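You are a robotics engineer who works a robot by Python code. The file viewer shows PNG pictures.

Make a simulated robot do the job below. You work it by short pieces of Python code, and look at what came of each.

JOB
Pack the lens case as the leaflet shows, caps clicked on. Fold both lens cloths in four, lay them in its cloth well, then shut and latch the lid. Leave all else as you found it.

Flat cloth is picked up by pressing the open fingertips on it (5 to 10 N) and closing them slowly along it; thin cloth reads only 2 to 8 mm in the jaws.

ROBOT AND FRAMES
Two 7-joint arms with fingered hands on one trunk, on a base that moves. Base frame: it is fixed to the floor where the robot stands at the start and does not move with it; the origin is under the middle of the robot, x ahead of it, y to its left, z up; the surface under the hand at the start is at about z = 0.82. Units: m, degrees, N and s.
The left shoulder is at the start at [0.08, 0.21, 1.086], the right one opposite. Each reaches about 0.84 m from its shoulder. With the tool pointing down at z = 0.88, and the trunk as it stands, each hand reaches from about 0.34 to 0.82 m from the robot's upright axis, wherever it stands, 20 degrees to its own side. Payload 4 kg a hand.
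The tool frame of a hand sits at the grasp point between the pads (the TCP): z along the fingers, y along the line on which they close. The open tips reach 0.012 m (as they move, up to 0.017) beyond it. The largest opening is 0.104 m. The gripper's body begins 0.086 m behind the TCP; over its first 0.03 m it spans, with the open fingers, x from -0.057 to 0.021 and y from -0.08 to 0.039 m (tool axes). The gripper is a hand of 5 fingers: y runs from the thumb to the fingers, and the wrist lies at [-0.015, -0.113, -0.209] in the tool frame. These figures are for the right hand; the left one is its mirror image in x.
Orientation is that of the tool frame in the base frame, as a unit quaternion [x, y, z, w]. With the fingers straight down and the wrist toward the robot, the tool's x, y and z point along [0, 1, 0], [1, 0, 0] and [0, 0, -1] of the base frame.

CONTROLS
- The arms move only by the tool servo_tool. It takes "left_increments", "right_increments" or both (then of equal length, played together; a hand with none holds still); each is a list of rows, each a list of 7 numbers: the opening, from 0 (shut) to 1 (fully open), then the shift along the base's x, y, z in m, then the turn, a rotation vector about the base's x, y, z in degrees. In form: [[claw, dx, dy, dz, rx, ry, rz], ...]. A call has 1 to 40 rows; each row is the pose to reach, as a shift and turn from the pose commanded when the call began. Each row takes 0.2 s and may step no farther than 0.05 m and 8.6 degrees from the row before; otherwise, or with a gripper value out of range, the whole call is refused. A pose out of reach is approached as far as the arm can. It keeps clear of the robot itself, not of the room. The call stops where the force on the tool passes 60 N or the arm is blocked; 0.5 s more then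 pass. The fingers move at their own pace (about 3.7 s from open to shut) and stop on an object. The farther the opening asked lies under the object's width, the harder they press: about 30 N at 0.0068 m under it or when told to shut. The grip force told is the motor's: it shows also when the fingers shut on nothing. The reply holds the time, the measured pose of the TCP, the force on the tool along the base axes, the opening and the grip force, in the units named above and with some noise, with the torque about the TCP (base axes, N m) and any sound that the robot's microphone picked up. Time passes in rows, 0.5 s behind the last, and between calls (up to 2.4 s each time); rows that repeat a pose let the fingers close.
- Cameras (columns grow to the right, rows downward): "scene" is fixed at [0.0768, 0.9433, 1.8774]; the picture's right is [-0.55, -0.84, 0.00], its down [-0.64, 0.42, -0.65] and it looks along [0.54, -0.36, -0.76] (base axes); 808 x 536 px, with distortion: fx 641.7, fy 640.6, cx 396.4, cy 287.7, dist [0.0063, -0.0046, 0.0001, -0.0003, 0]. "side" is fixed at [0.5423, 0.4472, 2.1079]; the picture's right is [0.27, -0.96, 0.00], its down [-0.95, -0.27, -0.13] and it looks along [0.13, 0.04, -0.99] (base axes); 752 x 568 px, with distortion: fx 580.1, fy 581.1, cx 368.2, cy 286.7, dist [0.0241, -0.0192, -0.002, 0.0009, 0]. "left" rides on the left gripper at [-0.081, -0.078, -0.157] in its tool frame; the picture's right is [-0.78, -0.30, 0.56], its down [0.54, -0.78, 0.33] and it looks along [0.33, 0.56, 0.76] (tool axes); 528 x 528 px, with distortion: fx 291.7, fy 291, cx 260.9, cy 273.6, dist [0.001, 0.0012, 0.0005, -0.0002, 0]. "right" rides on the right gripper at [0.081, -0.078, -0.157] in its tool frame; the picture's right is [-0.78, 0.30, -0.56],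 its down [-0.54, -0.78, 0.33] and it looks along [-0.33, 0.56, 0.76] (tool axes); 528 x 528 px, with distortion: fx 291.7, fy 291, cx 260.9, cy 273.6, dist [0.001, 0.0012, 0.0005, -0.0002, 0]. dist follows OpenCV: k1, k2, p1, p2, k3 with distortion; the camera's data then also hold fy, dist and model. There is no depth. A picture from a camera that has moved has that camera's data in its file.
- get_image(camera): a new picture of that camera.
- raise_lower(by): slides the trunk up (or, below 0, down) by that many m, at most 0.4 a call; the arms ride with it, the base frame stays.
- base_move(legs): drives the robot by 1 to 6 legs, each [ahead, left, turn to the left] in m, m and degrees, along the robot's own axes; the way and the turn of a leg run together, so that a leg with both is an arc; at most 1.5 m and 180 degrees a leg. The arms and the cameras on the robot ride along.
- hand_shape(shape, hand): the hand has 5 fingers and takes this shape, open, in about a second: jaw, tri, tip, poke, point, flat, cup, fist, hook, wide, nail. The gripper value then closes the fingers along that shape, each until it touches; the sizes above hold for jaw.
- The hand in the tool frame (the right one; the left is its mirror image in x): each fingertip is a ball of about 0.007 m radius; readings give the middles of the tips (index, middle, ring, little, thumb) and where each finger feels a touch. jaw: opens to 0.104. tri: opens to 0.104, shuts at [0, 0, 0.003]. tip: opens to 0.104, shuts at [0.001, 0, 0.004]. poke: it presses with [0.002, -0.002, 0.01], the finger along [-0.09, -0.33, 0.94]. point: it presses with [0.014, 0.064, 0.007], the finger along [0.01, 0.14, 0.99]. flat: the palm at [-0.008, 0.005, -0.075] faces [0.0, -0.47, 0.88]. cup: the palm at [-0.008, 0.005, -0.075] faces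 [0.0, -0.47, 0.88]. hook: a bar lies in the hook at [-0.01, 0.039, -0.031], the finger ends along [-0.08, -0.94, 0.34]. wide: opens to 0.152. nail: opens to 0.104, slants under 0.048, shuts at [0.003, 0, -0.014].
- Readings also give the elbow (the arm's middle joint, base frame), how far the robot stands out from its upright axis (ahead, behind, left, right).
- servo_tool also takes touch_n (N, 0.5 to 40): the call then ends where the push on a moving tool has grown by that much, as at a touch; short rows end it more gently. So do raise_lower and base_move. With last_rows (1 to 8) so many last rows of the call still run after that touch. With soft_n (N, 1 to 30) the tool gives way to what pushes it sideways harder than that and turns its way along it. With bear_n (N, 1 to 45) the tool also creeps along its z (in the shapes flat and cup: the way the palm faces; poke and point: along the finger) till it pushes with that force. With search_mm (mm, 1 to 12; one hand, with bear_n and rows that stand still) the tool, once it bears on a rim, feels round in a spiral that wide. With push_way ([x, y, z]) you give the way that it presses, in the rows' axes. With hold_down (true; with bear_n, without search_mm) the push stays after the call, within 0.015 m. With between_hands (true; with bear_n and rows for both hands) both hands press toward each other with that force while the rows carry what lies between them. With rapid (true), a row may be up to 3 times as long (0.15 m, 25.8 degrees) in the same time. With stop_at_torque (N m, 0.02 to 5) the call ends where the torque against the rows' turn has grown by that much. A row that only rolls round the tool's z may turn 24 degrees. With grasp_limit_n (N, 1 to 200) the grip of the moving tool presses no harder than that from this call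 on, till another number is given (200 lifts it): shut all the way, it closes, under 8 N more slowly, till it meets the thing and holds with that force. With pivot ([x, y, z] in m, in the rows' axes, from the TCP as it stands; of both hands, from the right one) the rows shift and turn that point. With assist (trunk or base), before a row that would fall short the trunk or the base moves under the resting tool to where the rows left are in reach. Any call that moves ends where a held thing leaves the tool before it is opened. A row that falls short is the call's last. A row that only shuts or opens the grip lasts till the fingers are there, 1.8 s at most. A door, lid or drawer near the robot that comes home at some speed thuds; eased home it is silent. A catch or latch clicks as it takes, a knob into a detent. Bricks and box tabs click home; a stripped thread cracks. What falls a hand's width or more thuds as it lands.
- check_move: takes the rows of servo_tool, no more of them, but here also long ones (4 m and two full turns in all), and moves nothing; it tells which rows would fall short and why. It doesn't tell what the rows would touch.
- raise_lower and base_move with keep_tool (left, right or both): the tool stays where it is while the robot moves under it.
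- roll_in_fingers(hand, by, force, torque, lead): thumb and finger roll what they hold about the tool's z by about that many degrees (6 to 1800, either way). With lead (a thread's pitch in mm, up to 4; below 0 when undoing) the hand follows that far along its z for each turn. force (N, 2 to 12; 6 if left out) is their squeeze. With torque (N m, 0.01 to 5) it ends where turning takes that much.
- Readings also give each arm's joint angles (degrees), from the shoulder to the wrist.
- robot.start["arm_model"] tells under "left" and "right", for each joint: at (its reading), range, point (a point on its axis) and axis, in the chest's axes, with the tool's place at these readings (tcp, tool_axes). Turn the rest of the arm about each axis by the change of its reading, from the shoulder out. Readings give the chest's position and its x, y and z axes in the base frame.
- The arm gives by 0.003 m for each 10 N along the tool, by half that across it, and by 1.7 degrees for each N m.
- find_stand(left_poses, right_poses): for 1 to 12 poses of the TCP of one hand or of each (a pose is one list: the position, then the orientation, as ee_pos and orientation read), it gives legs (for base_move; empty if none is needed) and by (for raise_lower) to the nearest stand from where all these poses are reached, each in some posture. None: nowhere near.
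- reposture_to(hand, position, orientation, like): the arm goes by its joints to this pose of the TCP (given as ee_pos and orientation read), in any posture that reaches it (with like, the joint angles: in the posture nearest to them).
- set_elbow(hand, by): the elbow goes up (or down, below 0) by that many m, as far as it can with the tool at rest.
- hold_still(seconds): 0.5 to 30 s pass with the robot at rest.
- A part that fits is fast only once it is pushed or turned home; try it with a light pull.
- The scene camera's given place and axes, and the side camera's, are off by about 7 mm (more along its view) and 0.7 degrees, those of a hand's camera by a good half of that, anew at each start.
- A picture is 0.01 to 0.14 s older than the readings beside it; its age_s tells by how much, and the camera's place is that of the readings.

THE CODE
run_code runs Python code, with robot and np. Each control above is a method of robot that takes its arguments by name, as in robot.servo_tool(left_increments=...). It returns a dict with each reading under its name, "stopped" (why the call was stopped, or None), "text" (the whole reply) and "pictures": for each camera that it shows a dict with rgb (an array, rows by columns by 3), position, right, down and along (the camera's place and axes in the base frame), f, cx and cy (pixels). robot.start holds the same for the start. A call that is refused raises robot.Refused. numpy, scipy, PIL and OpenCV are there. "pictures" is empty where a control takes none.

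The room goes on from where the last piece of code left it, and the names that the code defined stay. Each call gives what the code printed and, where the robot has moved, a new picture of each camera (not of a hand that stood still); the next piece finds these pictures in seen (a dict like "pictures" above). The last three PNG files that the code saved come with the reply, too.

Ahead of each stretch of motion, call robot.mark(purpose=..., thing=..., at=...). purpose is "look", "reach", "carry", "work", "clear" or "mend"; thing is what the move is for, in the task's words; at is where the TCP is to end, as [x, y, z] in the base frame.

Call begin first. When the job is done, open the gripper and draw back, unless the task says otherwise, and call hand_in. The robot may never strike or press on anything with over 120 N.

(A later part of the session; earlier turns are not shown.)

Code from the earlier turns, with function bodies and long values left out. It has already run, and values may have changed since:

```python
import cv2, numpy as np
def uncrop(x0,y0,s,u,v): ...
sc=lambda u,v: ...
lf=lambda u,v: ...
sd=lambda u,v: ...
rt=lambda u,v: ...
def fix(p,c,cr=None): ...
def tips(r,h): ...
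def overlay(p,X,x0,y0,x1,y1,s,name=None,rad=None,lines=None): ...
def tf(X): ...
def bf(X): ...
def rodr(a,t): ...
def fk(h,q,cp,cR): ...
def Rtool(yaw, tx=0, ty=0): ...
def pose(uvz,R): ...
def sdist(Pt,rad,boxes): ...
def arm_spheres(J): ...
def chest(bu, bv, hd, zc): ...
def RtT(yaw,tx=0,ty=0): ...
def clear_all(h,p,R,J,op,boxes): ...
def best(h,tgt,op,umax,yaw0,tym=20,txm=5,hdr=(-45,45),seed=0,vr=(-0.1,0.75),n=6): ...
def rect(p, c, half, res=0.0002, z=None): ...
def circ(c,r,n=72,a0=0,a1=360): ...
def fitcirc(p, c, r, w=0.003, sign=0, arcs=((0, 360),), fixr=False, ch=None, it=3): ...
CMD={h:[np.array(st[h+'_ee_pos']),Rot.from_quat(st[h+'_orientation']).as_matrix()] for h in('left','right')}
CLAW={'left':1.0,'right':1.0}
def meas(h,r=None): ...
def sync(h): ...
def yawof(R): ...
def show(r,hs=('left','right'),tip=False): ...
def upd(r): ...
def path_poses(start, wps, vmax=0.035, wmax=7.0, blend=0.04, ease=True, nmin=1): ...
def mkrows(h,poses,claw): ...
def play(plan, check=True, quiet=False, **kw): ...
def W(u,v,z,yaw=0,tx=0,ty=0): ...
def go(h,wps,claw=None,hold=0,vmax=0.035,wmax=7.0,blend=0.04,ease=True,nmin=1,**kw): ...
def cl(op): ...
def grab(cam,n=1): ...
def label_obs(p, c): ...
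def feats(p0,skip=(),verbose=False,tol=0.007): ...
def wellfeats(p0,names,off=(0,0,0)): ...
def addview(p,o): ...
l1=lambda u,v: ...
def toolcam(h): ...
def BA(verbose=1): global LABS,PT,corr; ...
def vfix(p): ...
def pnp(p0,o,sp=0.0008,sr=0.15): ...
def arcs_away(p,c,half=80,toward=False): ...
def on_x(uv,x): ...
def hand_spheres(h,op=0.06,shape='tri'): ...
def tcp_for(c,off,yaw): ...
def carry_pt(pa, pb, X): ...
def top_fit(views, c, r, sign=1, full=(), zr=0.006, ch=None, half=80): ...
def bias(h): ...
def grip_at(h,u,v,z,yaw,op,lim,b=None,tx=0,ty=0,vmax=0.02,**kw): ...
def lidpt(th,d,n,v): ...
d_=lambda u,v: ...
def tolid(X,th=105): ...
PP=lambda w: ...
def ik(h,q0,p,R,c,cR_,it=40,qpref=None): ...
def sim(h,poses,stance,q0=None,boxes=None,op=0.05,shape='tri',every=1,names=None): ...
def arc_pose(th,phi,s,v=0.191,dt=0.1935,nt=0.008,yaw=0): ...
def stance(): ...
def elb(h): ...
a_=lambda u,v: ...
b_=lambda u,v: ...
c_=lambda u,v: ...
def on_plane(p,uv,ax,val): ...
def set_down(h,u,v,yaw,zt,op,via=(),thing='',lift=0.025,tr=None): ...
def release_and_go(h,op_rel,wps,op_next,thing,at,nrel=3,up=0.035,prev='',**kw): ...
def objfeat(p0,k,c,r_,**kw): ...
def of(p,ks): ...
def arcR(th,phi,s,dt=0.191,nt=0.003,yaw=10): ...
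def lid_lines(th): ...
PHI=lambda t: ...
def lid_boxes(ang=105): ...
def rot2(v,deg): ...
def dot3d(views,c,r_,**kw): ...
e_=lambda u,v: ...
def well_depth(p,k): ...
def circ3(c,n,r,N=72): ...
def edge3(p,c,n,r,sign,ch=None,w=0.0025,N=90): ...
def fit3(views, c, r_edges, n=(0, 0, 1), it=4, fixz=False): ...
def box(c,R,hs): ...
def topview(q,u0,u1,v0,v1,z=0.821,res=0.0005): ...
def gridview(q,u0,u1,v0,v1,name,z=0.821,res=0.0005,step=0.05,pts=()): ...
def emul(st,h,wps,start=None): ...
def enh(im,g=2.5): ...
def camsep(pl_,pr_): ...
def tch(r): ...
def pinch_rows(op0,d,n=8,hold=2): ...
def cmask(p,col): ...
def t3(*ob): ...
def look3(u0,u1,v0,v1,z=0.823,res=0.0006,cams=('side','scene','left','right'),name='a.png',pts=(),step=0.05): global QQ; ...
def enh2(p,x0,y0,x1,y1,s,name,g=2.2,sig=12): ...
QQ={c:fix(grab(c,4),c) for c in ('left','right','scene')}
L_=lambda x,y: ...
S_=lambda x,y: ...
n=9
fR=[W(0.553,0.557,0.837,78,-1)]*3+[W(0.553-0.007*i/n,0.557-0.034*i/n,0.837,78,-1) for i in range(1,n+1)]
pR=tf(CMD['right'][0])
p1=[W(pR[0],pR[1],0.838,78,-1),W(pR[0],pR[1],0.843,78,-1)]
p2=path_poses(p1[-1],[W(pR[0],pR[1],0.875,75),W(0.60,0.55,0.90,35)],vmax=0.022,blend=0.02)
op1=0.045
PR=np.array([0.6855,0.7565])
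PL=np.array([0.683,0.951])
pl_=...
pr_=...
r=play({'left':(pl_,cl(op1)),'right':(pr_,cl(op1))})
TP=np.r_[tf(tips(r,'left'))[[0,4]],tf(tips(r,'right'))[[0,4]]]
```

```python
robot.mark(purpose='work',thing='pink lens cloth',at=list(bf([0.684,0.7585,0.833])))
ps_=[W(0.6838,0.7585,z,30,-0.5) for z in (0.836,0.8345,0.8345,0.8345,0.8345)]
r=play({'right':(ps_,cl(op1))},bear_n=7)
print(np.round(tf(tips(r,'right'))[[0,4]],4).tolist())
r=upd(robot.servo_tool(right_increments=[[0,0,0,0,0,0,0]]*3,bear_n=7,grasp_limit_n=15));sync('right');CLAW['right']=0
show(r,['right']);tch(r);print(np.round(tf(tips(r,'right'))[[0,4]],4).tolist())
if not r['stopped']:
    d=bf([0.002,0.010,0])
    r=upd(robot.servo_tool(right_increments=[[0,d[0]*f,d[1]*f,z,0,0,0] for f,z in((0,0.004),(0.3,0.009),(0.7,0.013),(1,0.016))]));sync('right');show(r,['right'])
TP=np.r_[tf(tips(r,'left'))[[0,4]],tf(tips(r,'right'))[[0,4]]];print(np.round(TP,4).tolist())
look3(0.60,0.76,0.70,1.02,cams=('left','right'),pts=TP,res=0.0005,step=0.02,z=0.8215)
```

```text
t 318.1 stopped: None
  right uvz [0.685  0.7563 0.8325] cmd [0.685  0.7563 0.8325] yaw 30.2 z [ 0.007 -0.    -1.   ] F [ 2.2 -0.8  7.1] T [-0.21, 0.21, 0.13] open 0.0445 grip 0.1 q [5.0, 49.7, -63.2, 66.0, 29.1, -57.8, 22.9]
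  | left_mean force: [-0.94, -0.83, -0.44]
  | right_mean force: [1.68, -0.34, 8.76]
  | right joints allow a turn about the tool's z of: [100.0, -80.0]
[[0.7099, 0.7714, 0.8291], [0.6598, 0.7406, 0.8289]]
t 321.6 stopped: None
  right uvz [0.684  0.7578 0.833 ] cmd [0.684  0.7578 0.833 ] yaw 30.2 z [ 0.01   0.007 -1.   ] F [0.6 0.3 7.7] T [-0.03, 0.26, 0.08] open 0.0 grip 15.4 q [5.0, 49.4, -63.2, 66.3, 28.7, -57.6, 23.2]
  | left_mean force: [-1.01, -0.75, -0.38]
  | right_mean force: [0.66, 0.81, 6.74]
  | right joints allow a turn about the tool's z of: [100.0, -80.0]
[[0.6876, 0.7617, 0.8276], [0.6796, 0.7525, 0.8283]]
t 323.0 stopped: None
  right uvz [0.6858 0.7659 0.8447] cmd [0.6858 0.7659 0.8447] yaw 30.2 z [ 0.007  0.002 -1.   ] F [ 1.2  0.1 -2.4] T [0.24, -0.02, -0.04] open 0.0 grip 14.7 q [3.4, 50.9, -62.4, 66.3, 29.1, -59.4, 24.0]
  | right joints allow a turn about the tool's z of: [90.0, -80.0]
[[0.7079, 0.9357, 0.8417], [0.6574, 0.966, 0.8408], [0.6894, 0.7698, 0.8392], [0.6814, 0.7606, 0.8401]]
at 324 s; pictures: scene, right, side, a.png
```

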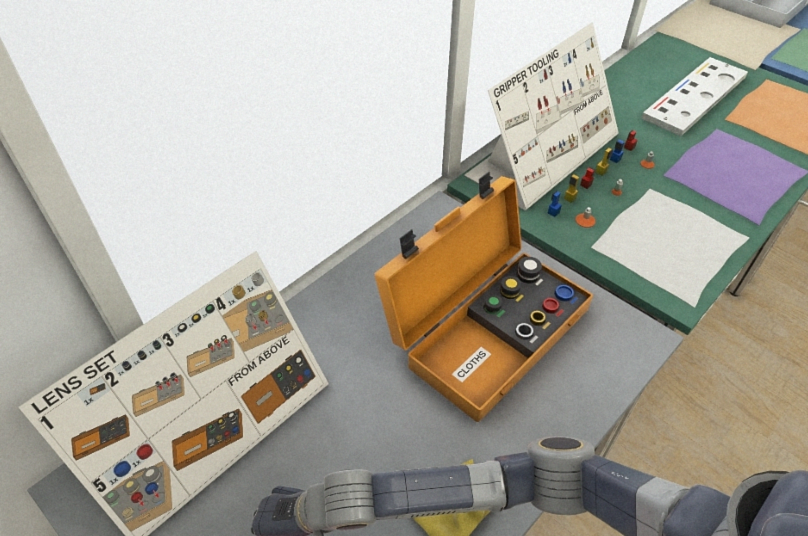

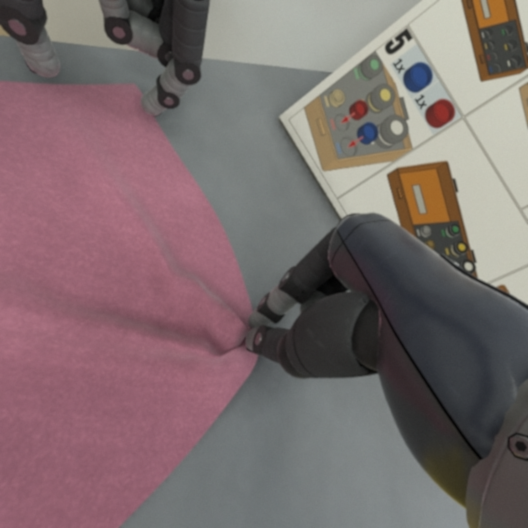

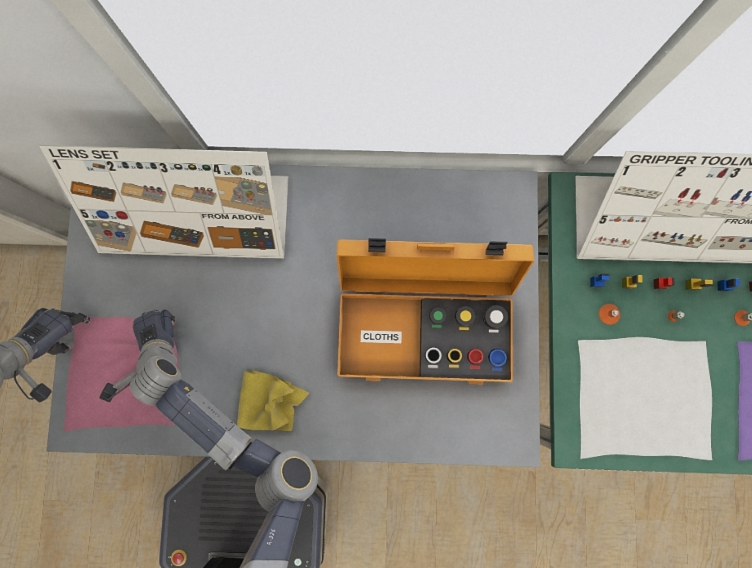

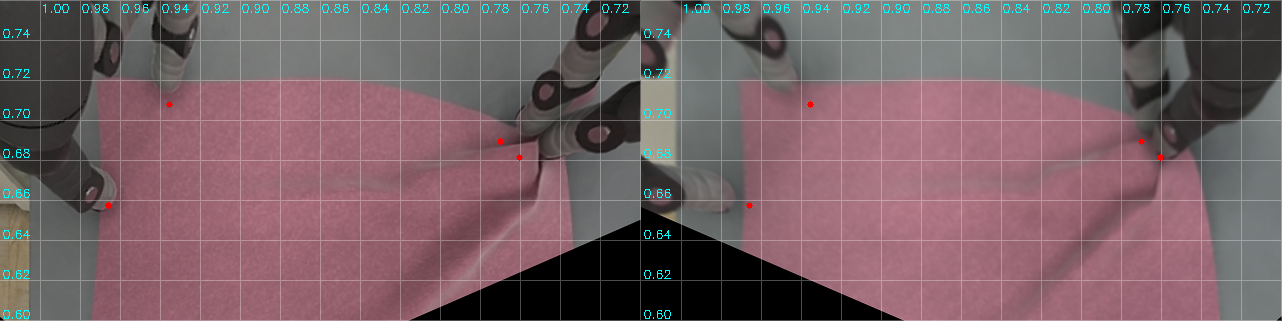

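```python
robot.mark(purpose='work',thing='pink lens cloth',at=list(bf([0.686,0.9425,0.833])))
ps_=[W(0.6845,0.947,0.842,-30,-0.9)]+[W(0.686,0.9425,z,-30,-0.6) for z in (0.838,0.834,0.8318,0.8318,0.8318,0.8318)]
r=play({'left':(ps_,cl(op1))},bear_n=7)
print(np.round(tf(tips(r,'left'))[[0,4]],4).tolist())
r=upd(robot.servo_tool(left_increments=[[0,0,0,0,0,0,0]]*3,bear_n=7,grasp_limit_n=15));sync('left');CLAW['left']=0
show(r);tch(r)
TP=np.r_[tf(tips(r,'left'))[[0,4]],tf(tips(r,'right'))[[0,4]]];print(np.round(TP,4).tolist())
look3(0.45,0.76,0.70,1.02,cams=('side','left'),pts=TP,res=0.0005,step=0.05,z=0.8215)
```

```text
t 325.3 stopped: None
  left uvz [0.6868 0.942  0.832 ] cmd [0.6868 0.942  0.832 ] yaw -29.8 z [ 0.006 -0.004 -1.   ] F [-2.8  0.6  6.3] T [0.09, -0.12, 0.18] open 0.046 grip 0.2 q [51.1, 44.2, -63.9, 75.3, 52.6, -61.4, -22.6]
  | left_mean force: [-2.92, -0.07, 9.87]
  | right_mean force: [0.88, 0.44, -1.43]
  | left joints allow a turn about the tool's z of: [80.0, -170.0]
[[0.7129, 0.9278, 0.8277], [0.6591, 0.9572, 0.8284]]
t 328.6 stopped: None
  left uvz [0.6866 0.9409 0.8322] cmd [0.6866 0.9409 0.8322] yaw -29.9 z [ 0.011 -0.011 -1.   ] F [-3.9 -1.3  7.4] T [0.3, -0.12, 0.12] open 0.0 grip 15.1 q [51.2, 43.9, -63.8, 75.4, 52.6, -61.2, -22.7]
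  right uvz [0.6856 0.7662 0.845 ] cmd [0.6858 0.7659 0.8447] yaw 30.1 z [ 0.01   0.003 -1.   ] F [ 1.3  1.9 -2. ] T [0.1, 0.03, 0.05] open 0.0 grip 15.5 q [3.3, 51.0, -62.3, 66.0, 29.1, -59.3, 24.0]
  | left_mean force: [-3.29, -2.31, 6.84]
  | right_mean force: [0.71, 2.3, -2.0]
  | left joints allow a turn about the tool's z of: [80.0, -170.0]
left_touch: [-, -, -, -, [-0.0024, -0.0133, 0.0122]]
[[0.6879, 0.9378, 0.8283], [0.6797, 0.9451, 0.8292], [0.6757, 0.7654, 0.8455], [0.6928, 0.7612, 0.8449]]
at 329 s; pictures: scene, left, side, a.png
```

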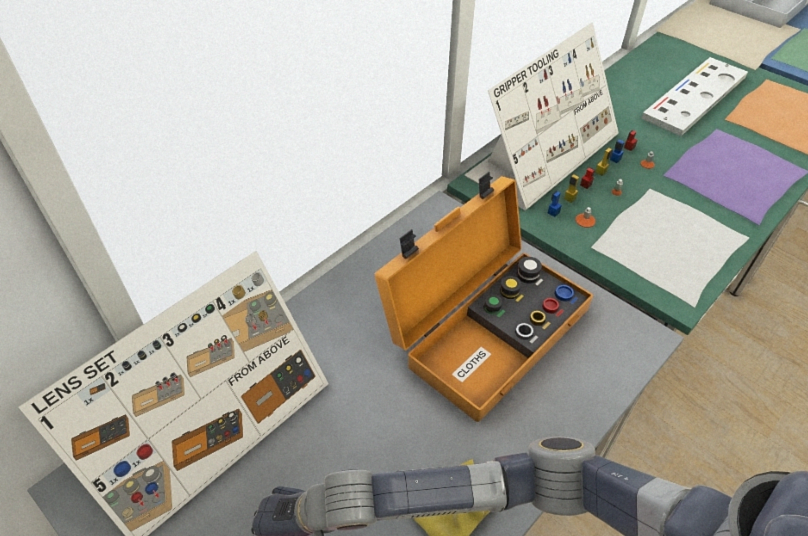

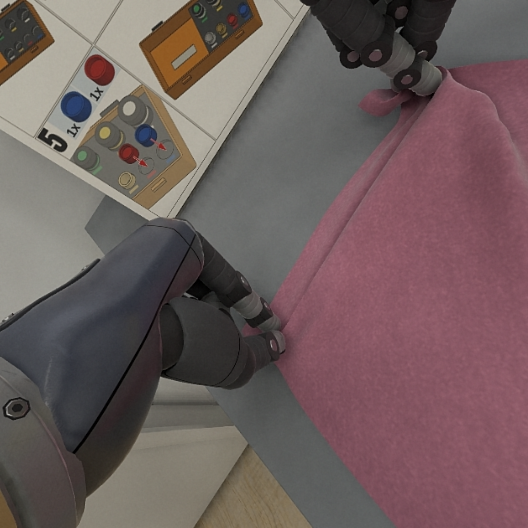

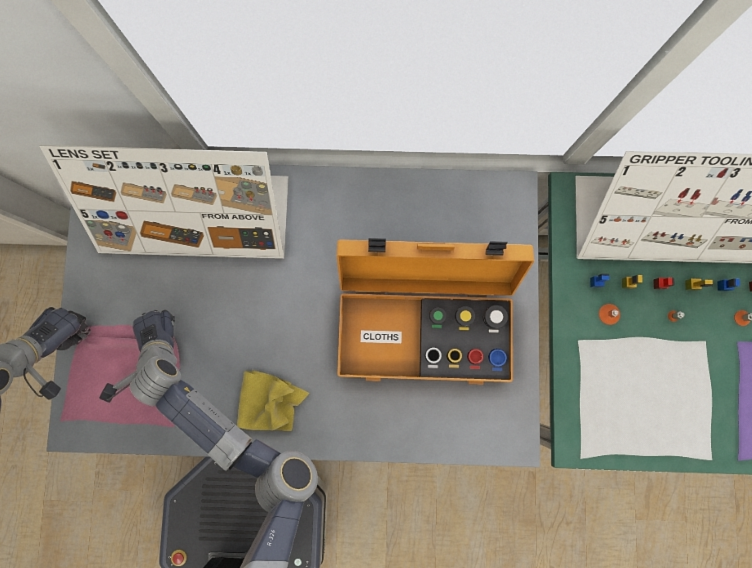

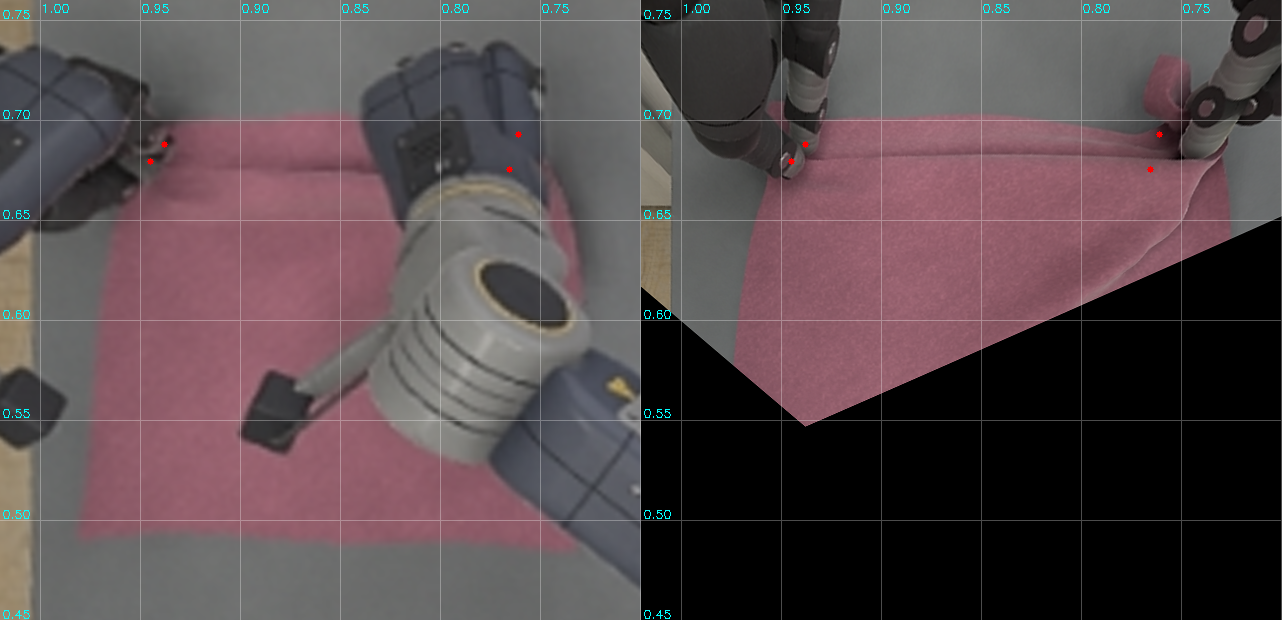

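```python
QQ={c:fix(grab(c,6),c) for c in ('left','right')}
enh2(QQ['left'],330,10,490,150,6,'a.png',g=1.5);enh2(QQ['right'],180,240,340,400,5.5,'b.png',g=1.5);enh2(QQ['right'],30,20,200,170,5.5,'c.png',g=1.5)
print(r['right_fingertips'],r['left_fingertips'])
```

```text
[[0.0043, -0.009, -0.0006], [-0.0094, -0.0002, -0.0576], [-0.0248, -0.0043, -0.0661], [-0.0366, -0.0056, -0.0704], [-0.0079, 0.0037, 0.0002]] [[-0.0021, 0.0026, 0.0039], [0.0093, -0.0035, -0.0559], [0.0248, -0.0079, -0.0631], [0.0361, -0.0066, -0.0689], [0.0002, -0.0081, 0.0029]]
at 329 s; pictures: a.png, b.png, c.png
```

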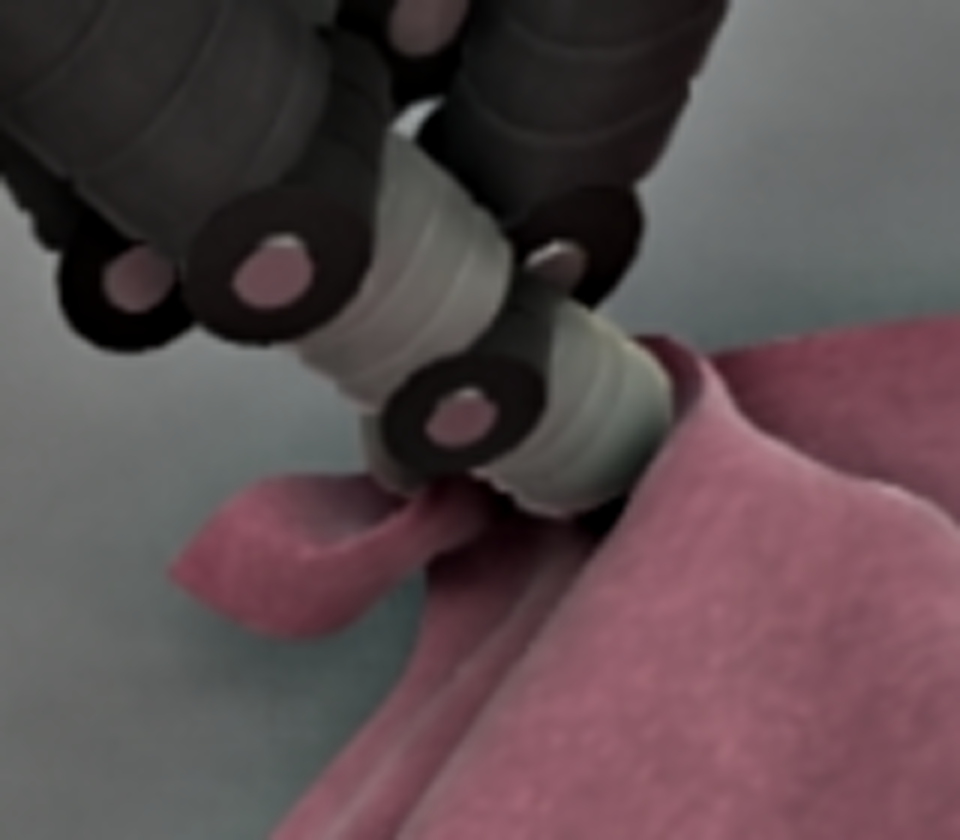

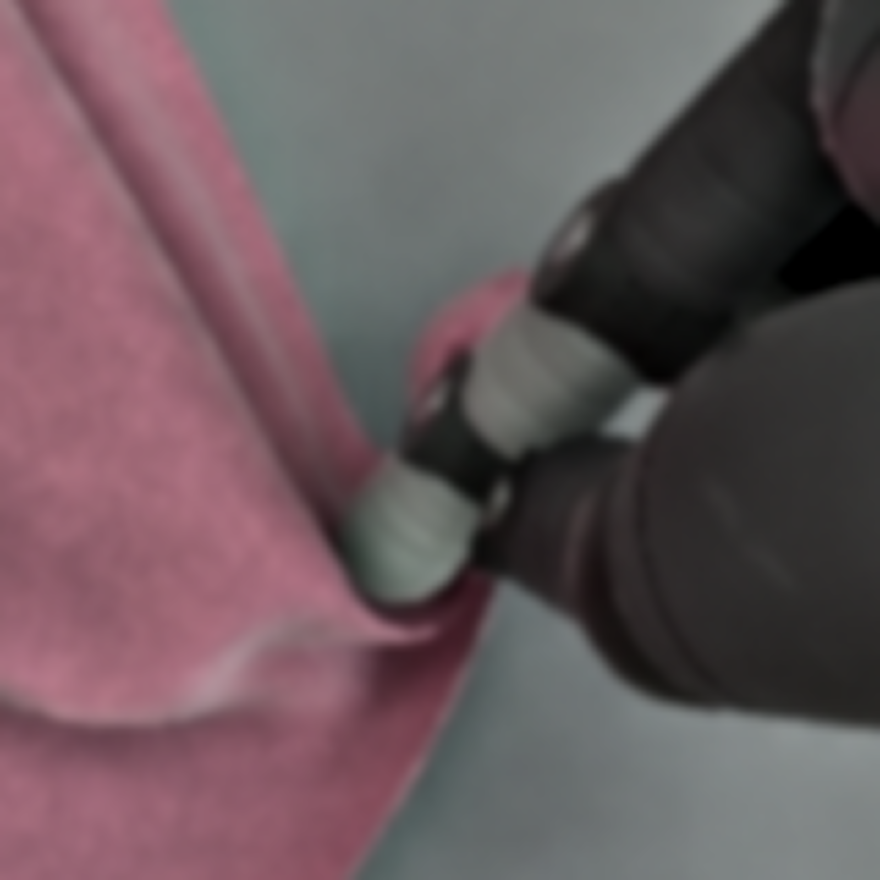

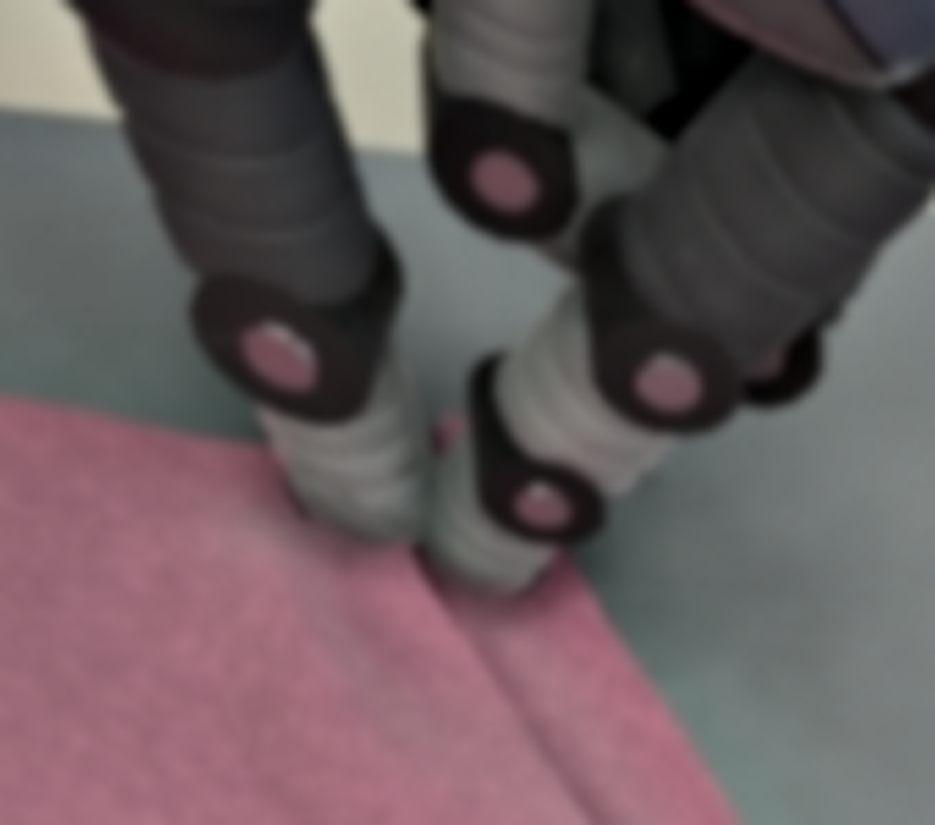

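```python
CMD['left'][0]=CMD['left'][0]-[0,0,0.002];CMD['right'][0]=CMD['right'][0]+[0,0,0.003]
robot.mark(purpose='work',thing='pink lens cloth',at=list(bf([0.665,0.768,0.89])))
pr_=path_poses(CMD['right'],[W(0.684,0.7685,0.858,30),W(0.665,0.7685,0.893,30,-2)],vmax=0.012,blend=0.02,nmin=7)
pl_=path_poses(CMD['left'],[W(0.684,0.9395,0.855,-30),W(0.665,0.9395,0.89,-30,-2)],vmax=0.012,blend=0.02,nmin=len(pr_))
r=play({'left':(pl_,0),'right':(pr_,0)},grasp_limit_n=11)
print(r['right_fingertips'],r['left_fingertips'])
```

```text
t 330.7 stopped: None
  left uvz [0.6651 0.941  0.8877] cmd [0.665  0.9395 0.89  ] yaw -29.8 z [ 0.026 -0.015 -1.   ] F [-1.7 -0.2  0.2] T [0.16, -0.3, -0.03] open 0.0 grip 3.2 q [55.3, 44.9, -62.3, 86.7, 52.3, -69.6, -18.0]
  right uvz [0.6654 0.7694 0.89  ] cmd [0.665  0.7685 0.893 ] yaw 29.8 z [ 0.031  0.021 -0.999] F [-0.7 -1.2 -2.1] T [0.4, -0.07, 0.05] open 0.0 grip 10.9 q [5.3, 51.1, -61.4, 76.4, 27.3, -66.9, 27.4]
  | left joints allow a turn about the tool's z of: [140.0, -110.0]
  | right joints allow a turn about the tool's z of: [110.0, -100.0]
[[0.004, -0.0094, -0.0001], [-0.0094, -0.0002, -0.0576], [-0.0248, -0.0043, -0.0661], [-0.0366, -0.0056, -0.0704], [-0.0079, 0.0037, 0.0002]] [[-0.0027, 0.0026, 0.0042], [0.0093, -0.0035, -0.0559], [0.025, -0.0047, -0.0634], [0.0378, -0.0058, -0.0674], [0.0011, -0.0078, 0.0038]]
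at 331 s; pictures: scene, right, left, side
```

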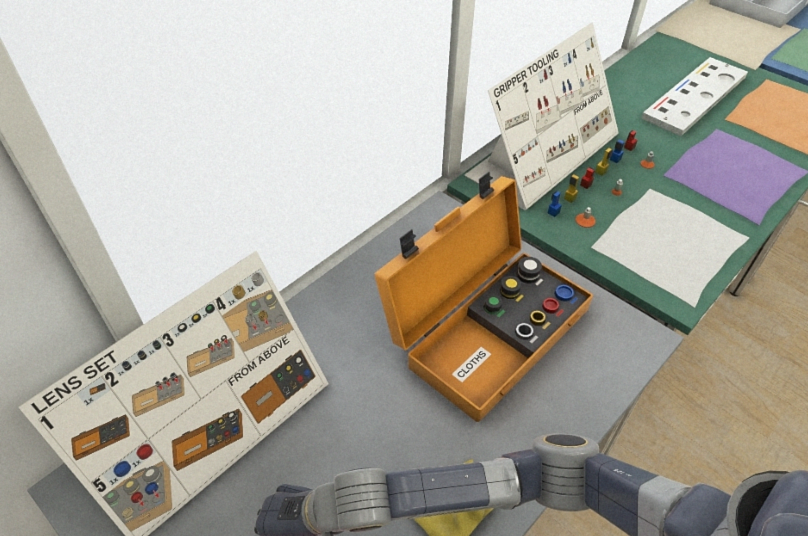

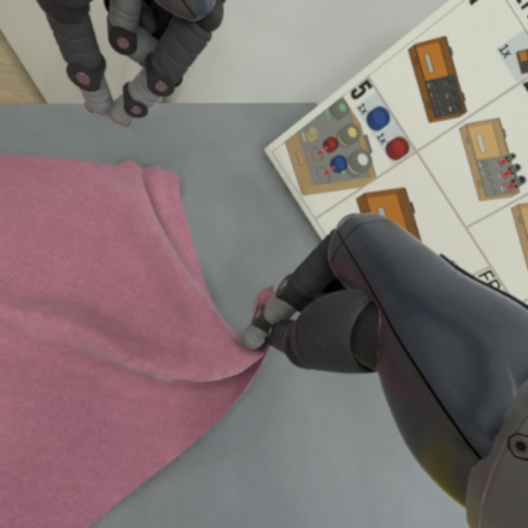

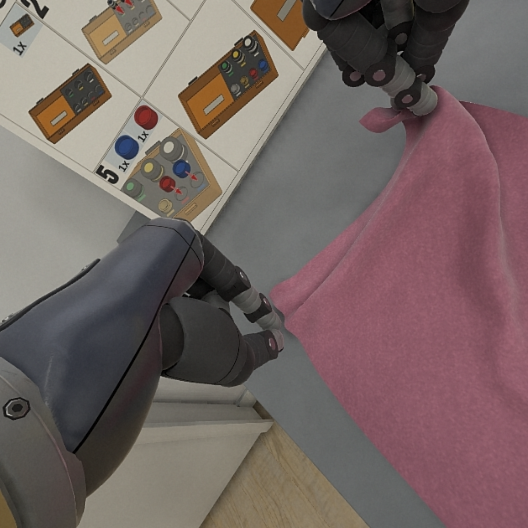

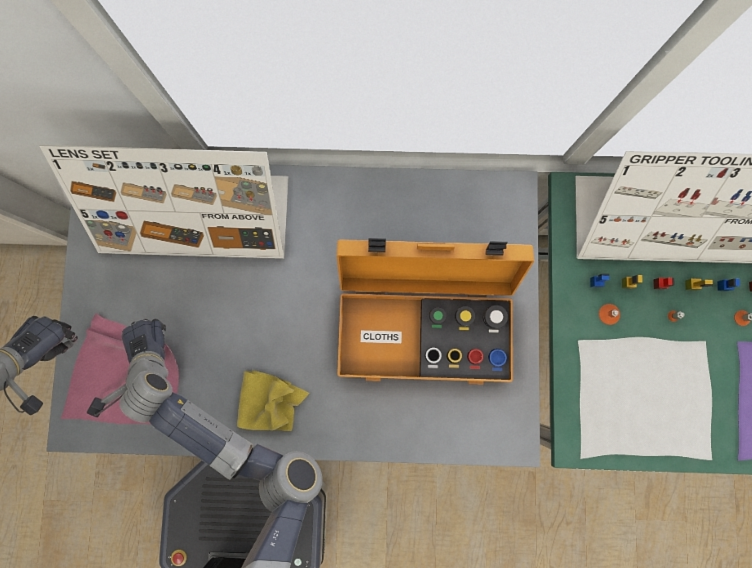

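```python
look3(0.45,0.78,0.70,1.02,res=0.0006,z=0.8215,cams=('side','left','right'))
enh2(QQ['right'],60,130,280,380,4,'b.png',g=1.6)
```

```text
at 331 s; pictures: a.png, b.png
```

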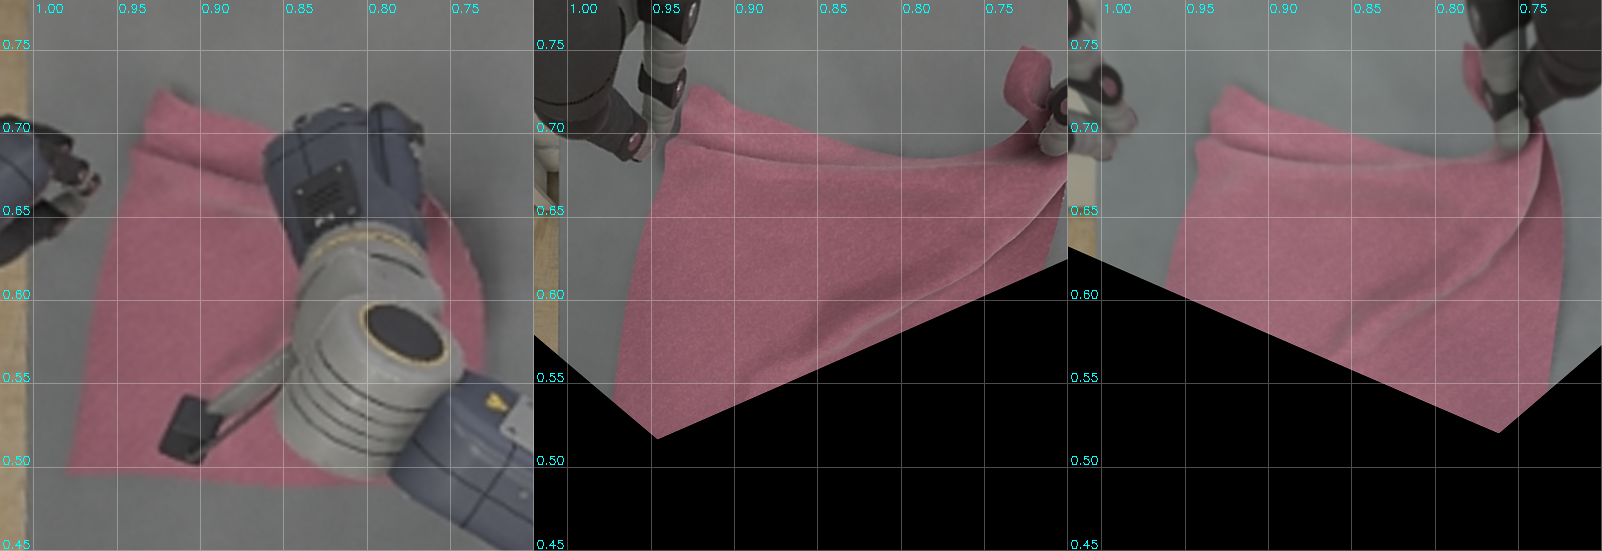

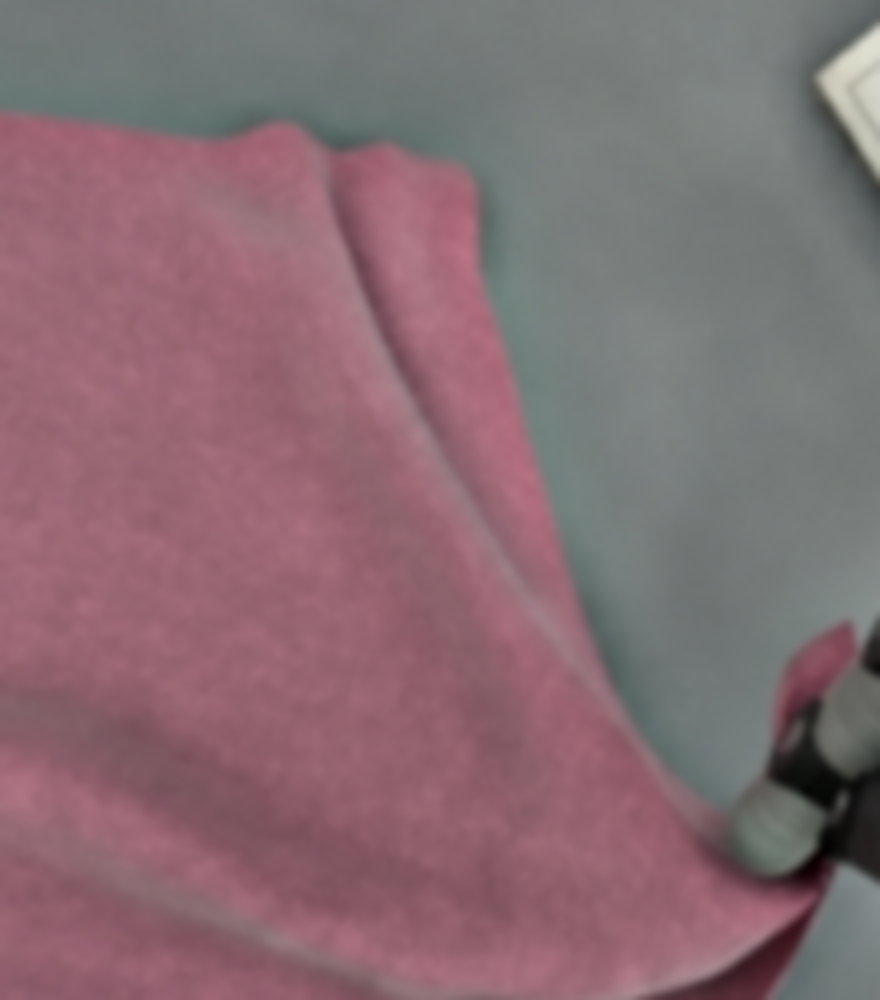

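```python
op1=0.053
robot.mark(purpose='mend',thing='pink lens cloth',at=list(bf([0.677,0.915,0.842])))
pl_=path_poses(CMD['left'],[W(0.675,0.922,0.865,-25,-0.8),W(0.677,0.915,0.845,-23,-0.8)],vmax=0.007,blend=0.01,nmin=10)
pr_=path_poses(CMD['right'],[W(0.678,0.772,0.857,45,-1)],vmax=0.01,nmin=7)
print(camsep(pl_,pr_))
r=play({'left':(pl_+[pl_[-1]],cl(op1)),'right':(pr_,0)})
TP=np.r_[tf(tips(r,'left'))[[0,4]],tf(tips(r,'right'))[[0,4]]];print(np.round(TP,4).tolist())
look3(0.60,0.76,0.74,1.0,cams=('left','right'),pts=TP,res=0.0004,step=0.02,z=0.8215)
```

```text
0.10139295482893397
t 333.3 stopped: None
  left uvz [0.6772 0.9163 0.8432] cmd [0.677 0.915 0.845] yaw -23.1 z [ 0.009 -0.004 -1.   ] F [-0.7 -0.   0. ] T [0.0, -0.25, 0.18] open 0.0536 grip 0.1 q [50.9, 41.2, -65.2, 83.2, 42.3, -63.3, -7.9]
  right uvz [0.6786 0.7724 0.8546] cmd [0.678 0.772 0.857] yaw 44.7 z [ 0.021  0.016 -1.   ] F [ 0.3  0.8 -1.7] T [0.13, 0.08, 0.28] open 0.0 grip 10.4 q [6.1, 52.6, -63.4, 66.5, 42.0, -56.3, 5.1]
  | left joints allow a turn about the tool's z of: [110.0, -170.0]
  | right joints allow a turn about the tool's z of: [110.0, -70.0]
[[0.7091, 0.9027, 0.8391], [0.645, 0.93, 0.8394], [0.6691, 0.7686, 0.8544], [0.6868, 0.7694, 0.8545]]
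at 333 s; pictures: scene, right, left, side, a.png
```

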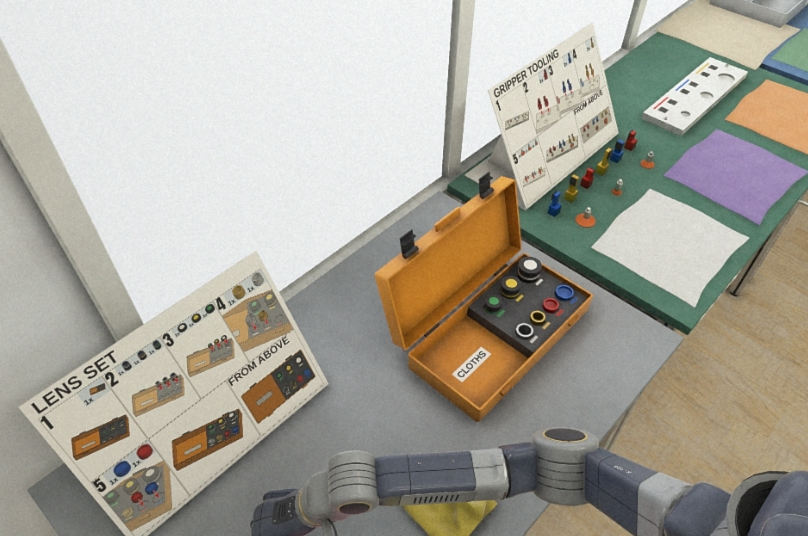

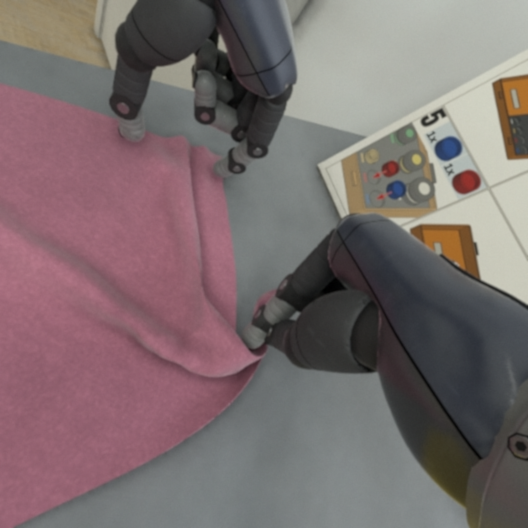

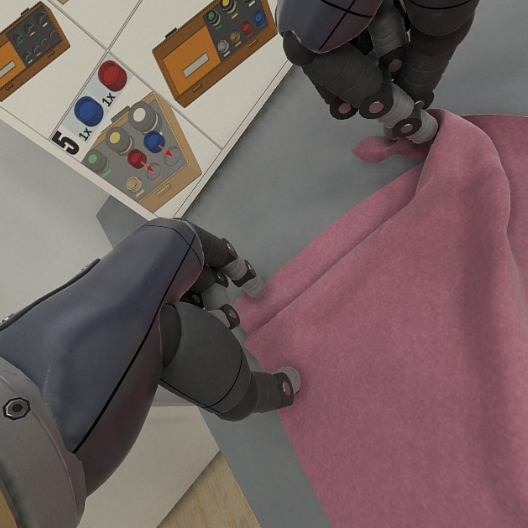

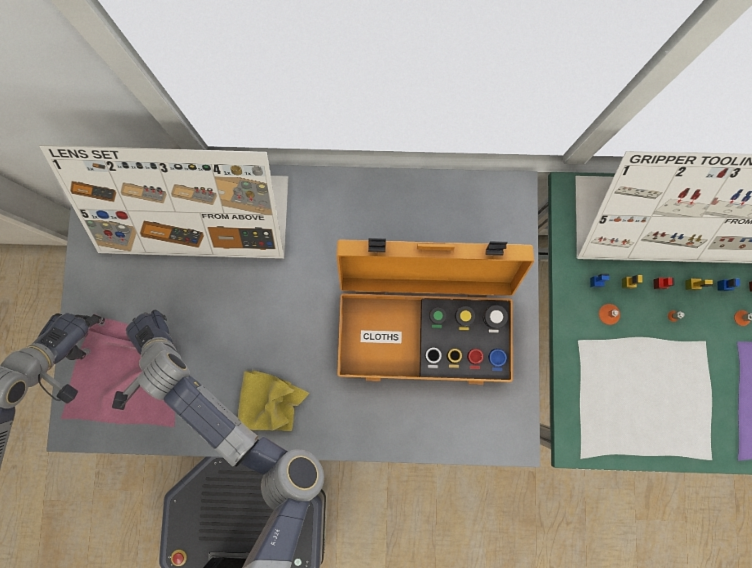

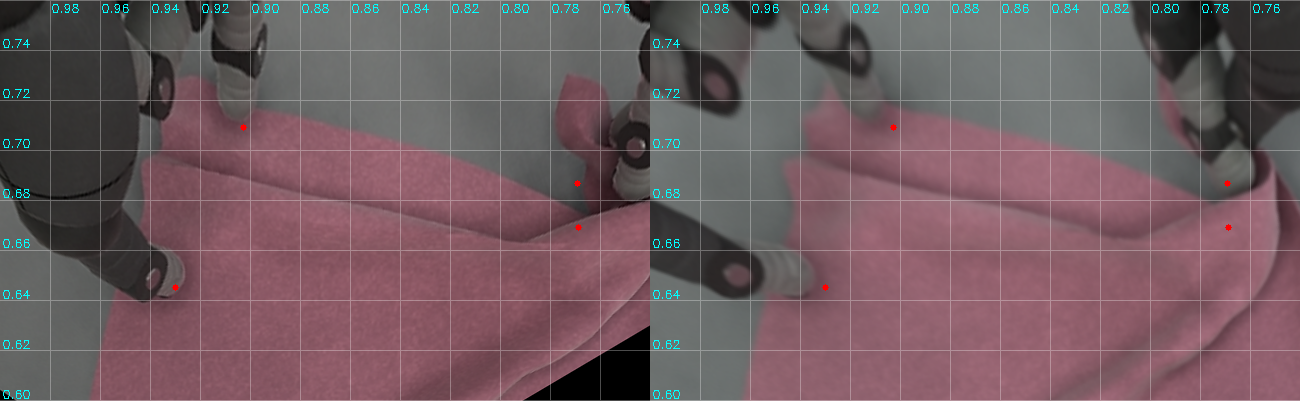

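```python
robot.mark(purpose='work',thing='pink lens cloth',at=list(bf([0.676,0.917,0.833])))
ps_=[W(0.676,0.9165,z,-23,-0.9) for z in (0.840,0.836,0.8335,0.8335,0.8335,0.8335)]
r=play({'left':(ps_,cl(op1))},bear_n=7)
print(np.round(tf(tips(r,'left'))[[0,4]],4).tolist())
r=upd(robot.servo_tool(left_increments=[[0,0,0,0,0,0,0]]*3,bear_n=7,grasp_limit_n=13));sync('left');CLAW['left']=0
show(r);tch(r);print(r['left_fingertips'])
QQ={c:fix(grab(c,4),c) for c in ('left','right')}
enh2(QQ['left'],210,250,370,410,5.5,'a.png',g=1.5);enh2(QQ['right'],90,70,260,240,5.5,'c.png',g=1.5)
```

```text
t 334.7 stopped: None
  left uvz [0.6763 0.9176 0.8325] cmd [0.6763 0.9176 0.8325] yaw -23.1 z [ 0.009 -0.    -1.   ] F [-2.1  0.2  7.4] T [0.16, 0.13, 0.13] open 0.0532 grip 0.0 q [50.9, 40.2, -65.3, 82.0, 41.8, -62.1, -9.0]
  | left_mean force: [-2.86, -0.32, 11.31]
  | right_mean force: [0.42, 0.67, -1.91]
  | left joints allow a turn about the tool's z of: [100.0, -170.0]
[[0.7072, 0.9048, 0.829], [0.645, 0.9307, 0.829]]
t 338.2 stopped: None
  left uvz [0.6768 0.9177 0.8332] cmd [0.6768 0.9177 0.8332] yaw -23.1 z [ 0.014 -0.002 -1.   ] F [-1.8  0.6  8. ] T [0.19, -0.2, 0.04] open 0.0 grip 12.6 q [51.0, 40.0, -65.2, 82.1, 41.7, -61.8, -9.2]
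  right uvz [0.6781 0.7721 0.8546] cmd [0.678 0.772 0.857] yaw 44.7 z [ 0.021  0.016 -1.   ] F [ 0.5  0.4 -2. ] T [0.16, 0.07, 0.26] open 0.0 grip 11.2 q [6.1, 52.6, -63.4, 66.4, 42.0, -56.2, 5.0]
  | left_mean force: [-1.61, -0.16, 6.98]
  | right_mean force: [0.37, 0.55, -1.99]
  | left joints allow a turn about the tool's z of: [100.0, -170.0]
left_touch: [-, -, -, -, [-0.0034, -0.0157, 0.0129]]
[[-0.0035, 0.0021, 0.004], [0.0087, -0.0027, -0.0562], [0.025, -0.0057, -0.0635], [0.0353, -0.007, -0.0689], [-0.0005, -0.0112, 0.0035]]
at 338 s; pictures: scene, left, side, a.png, c.png
```

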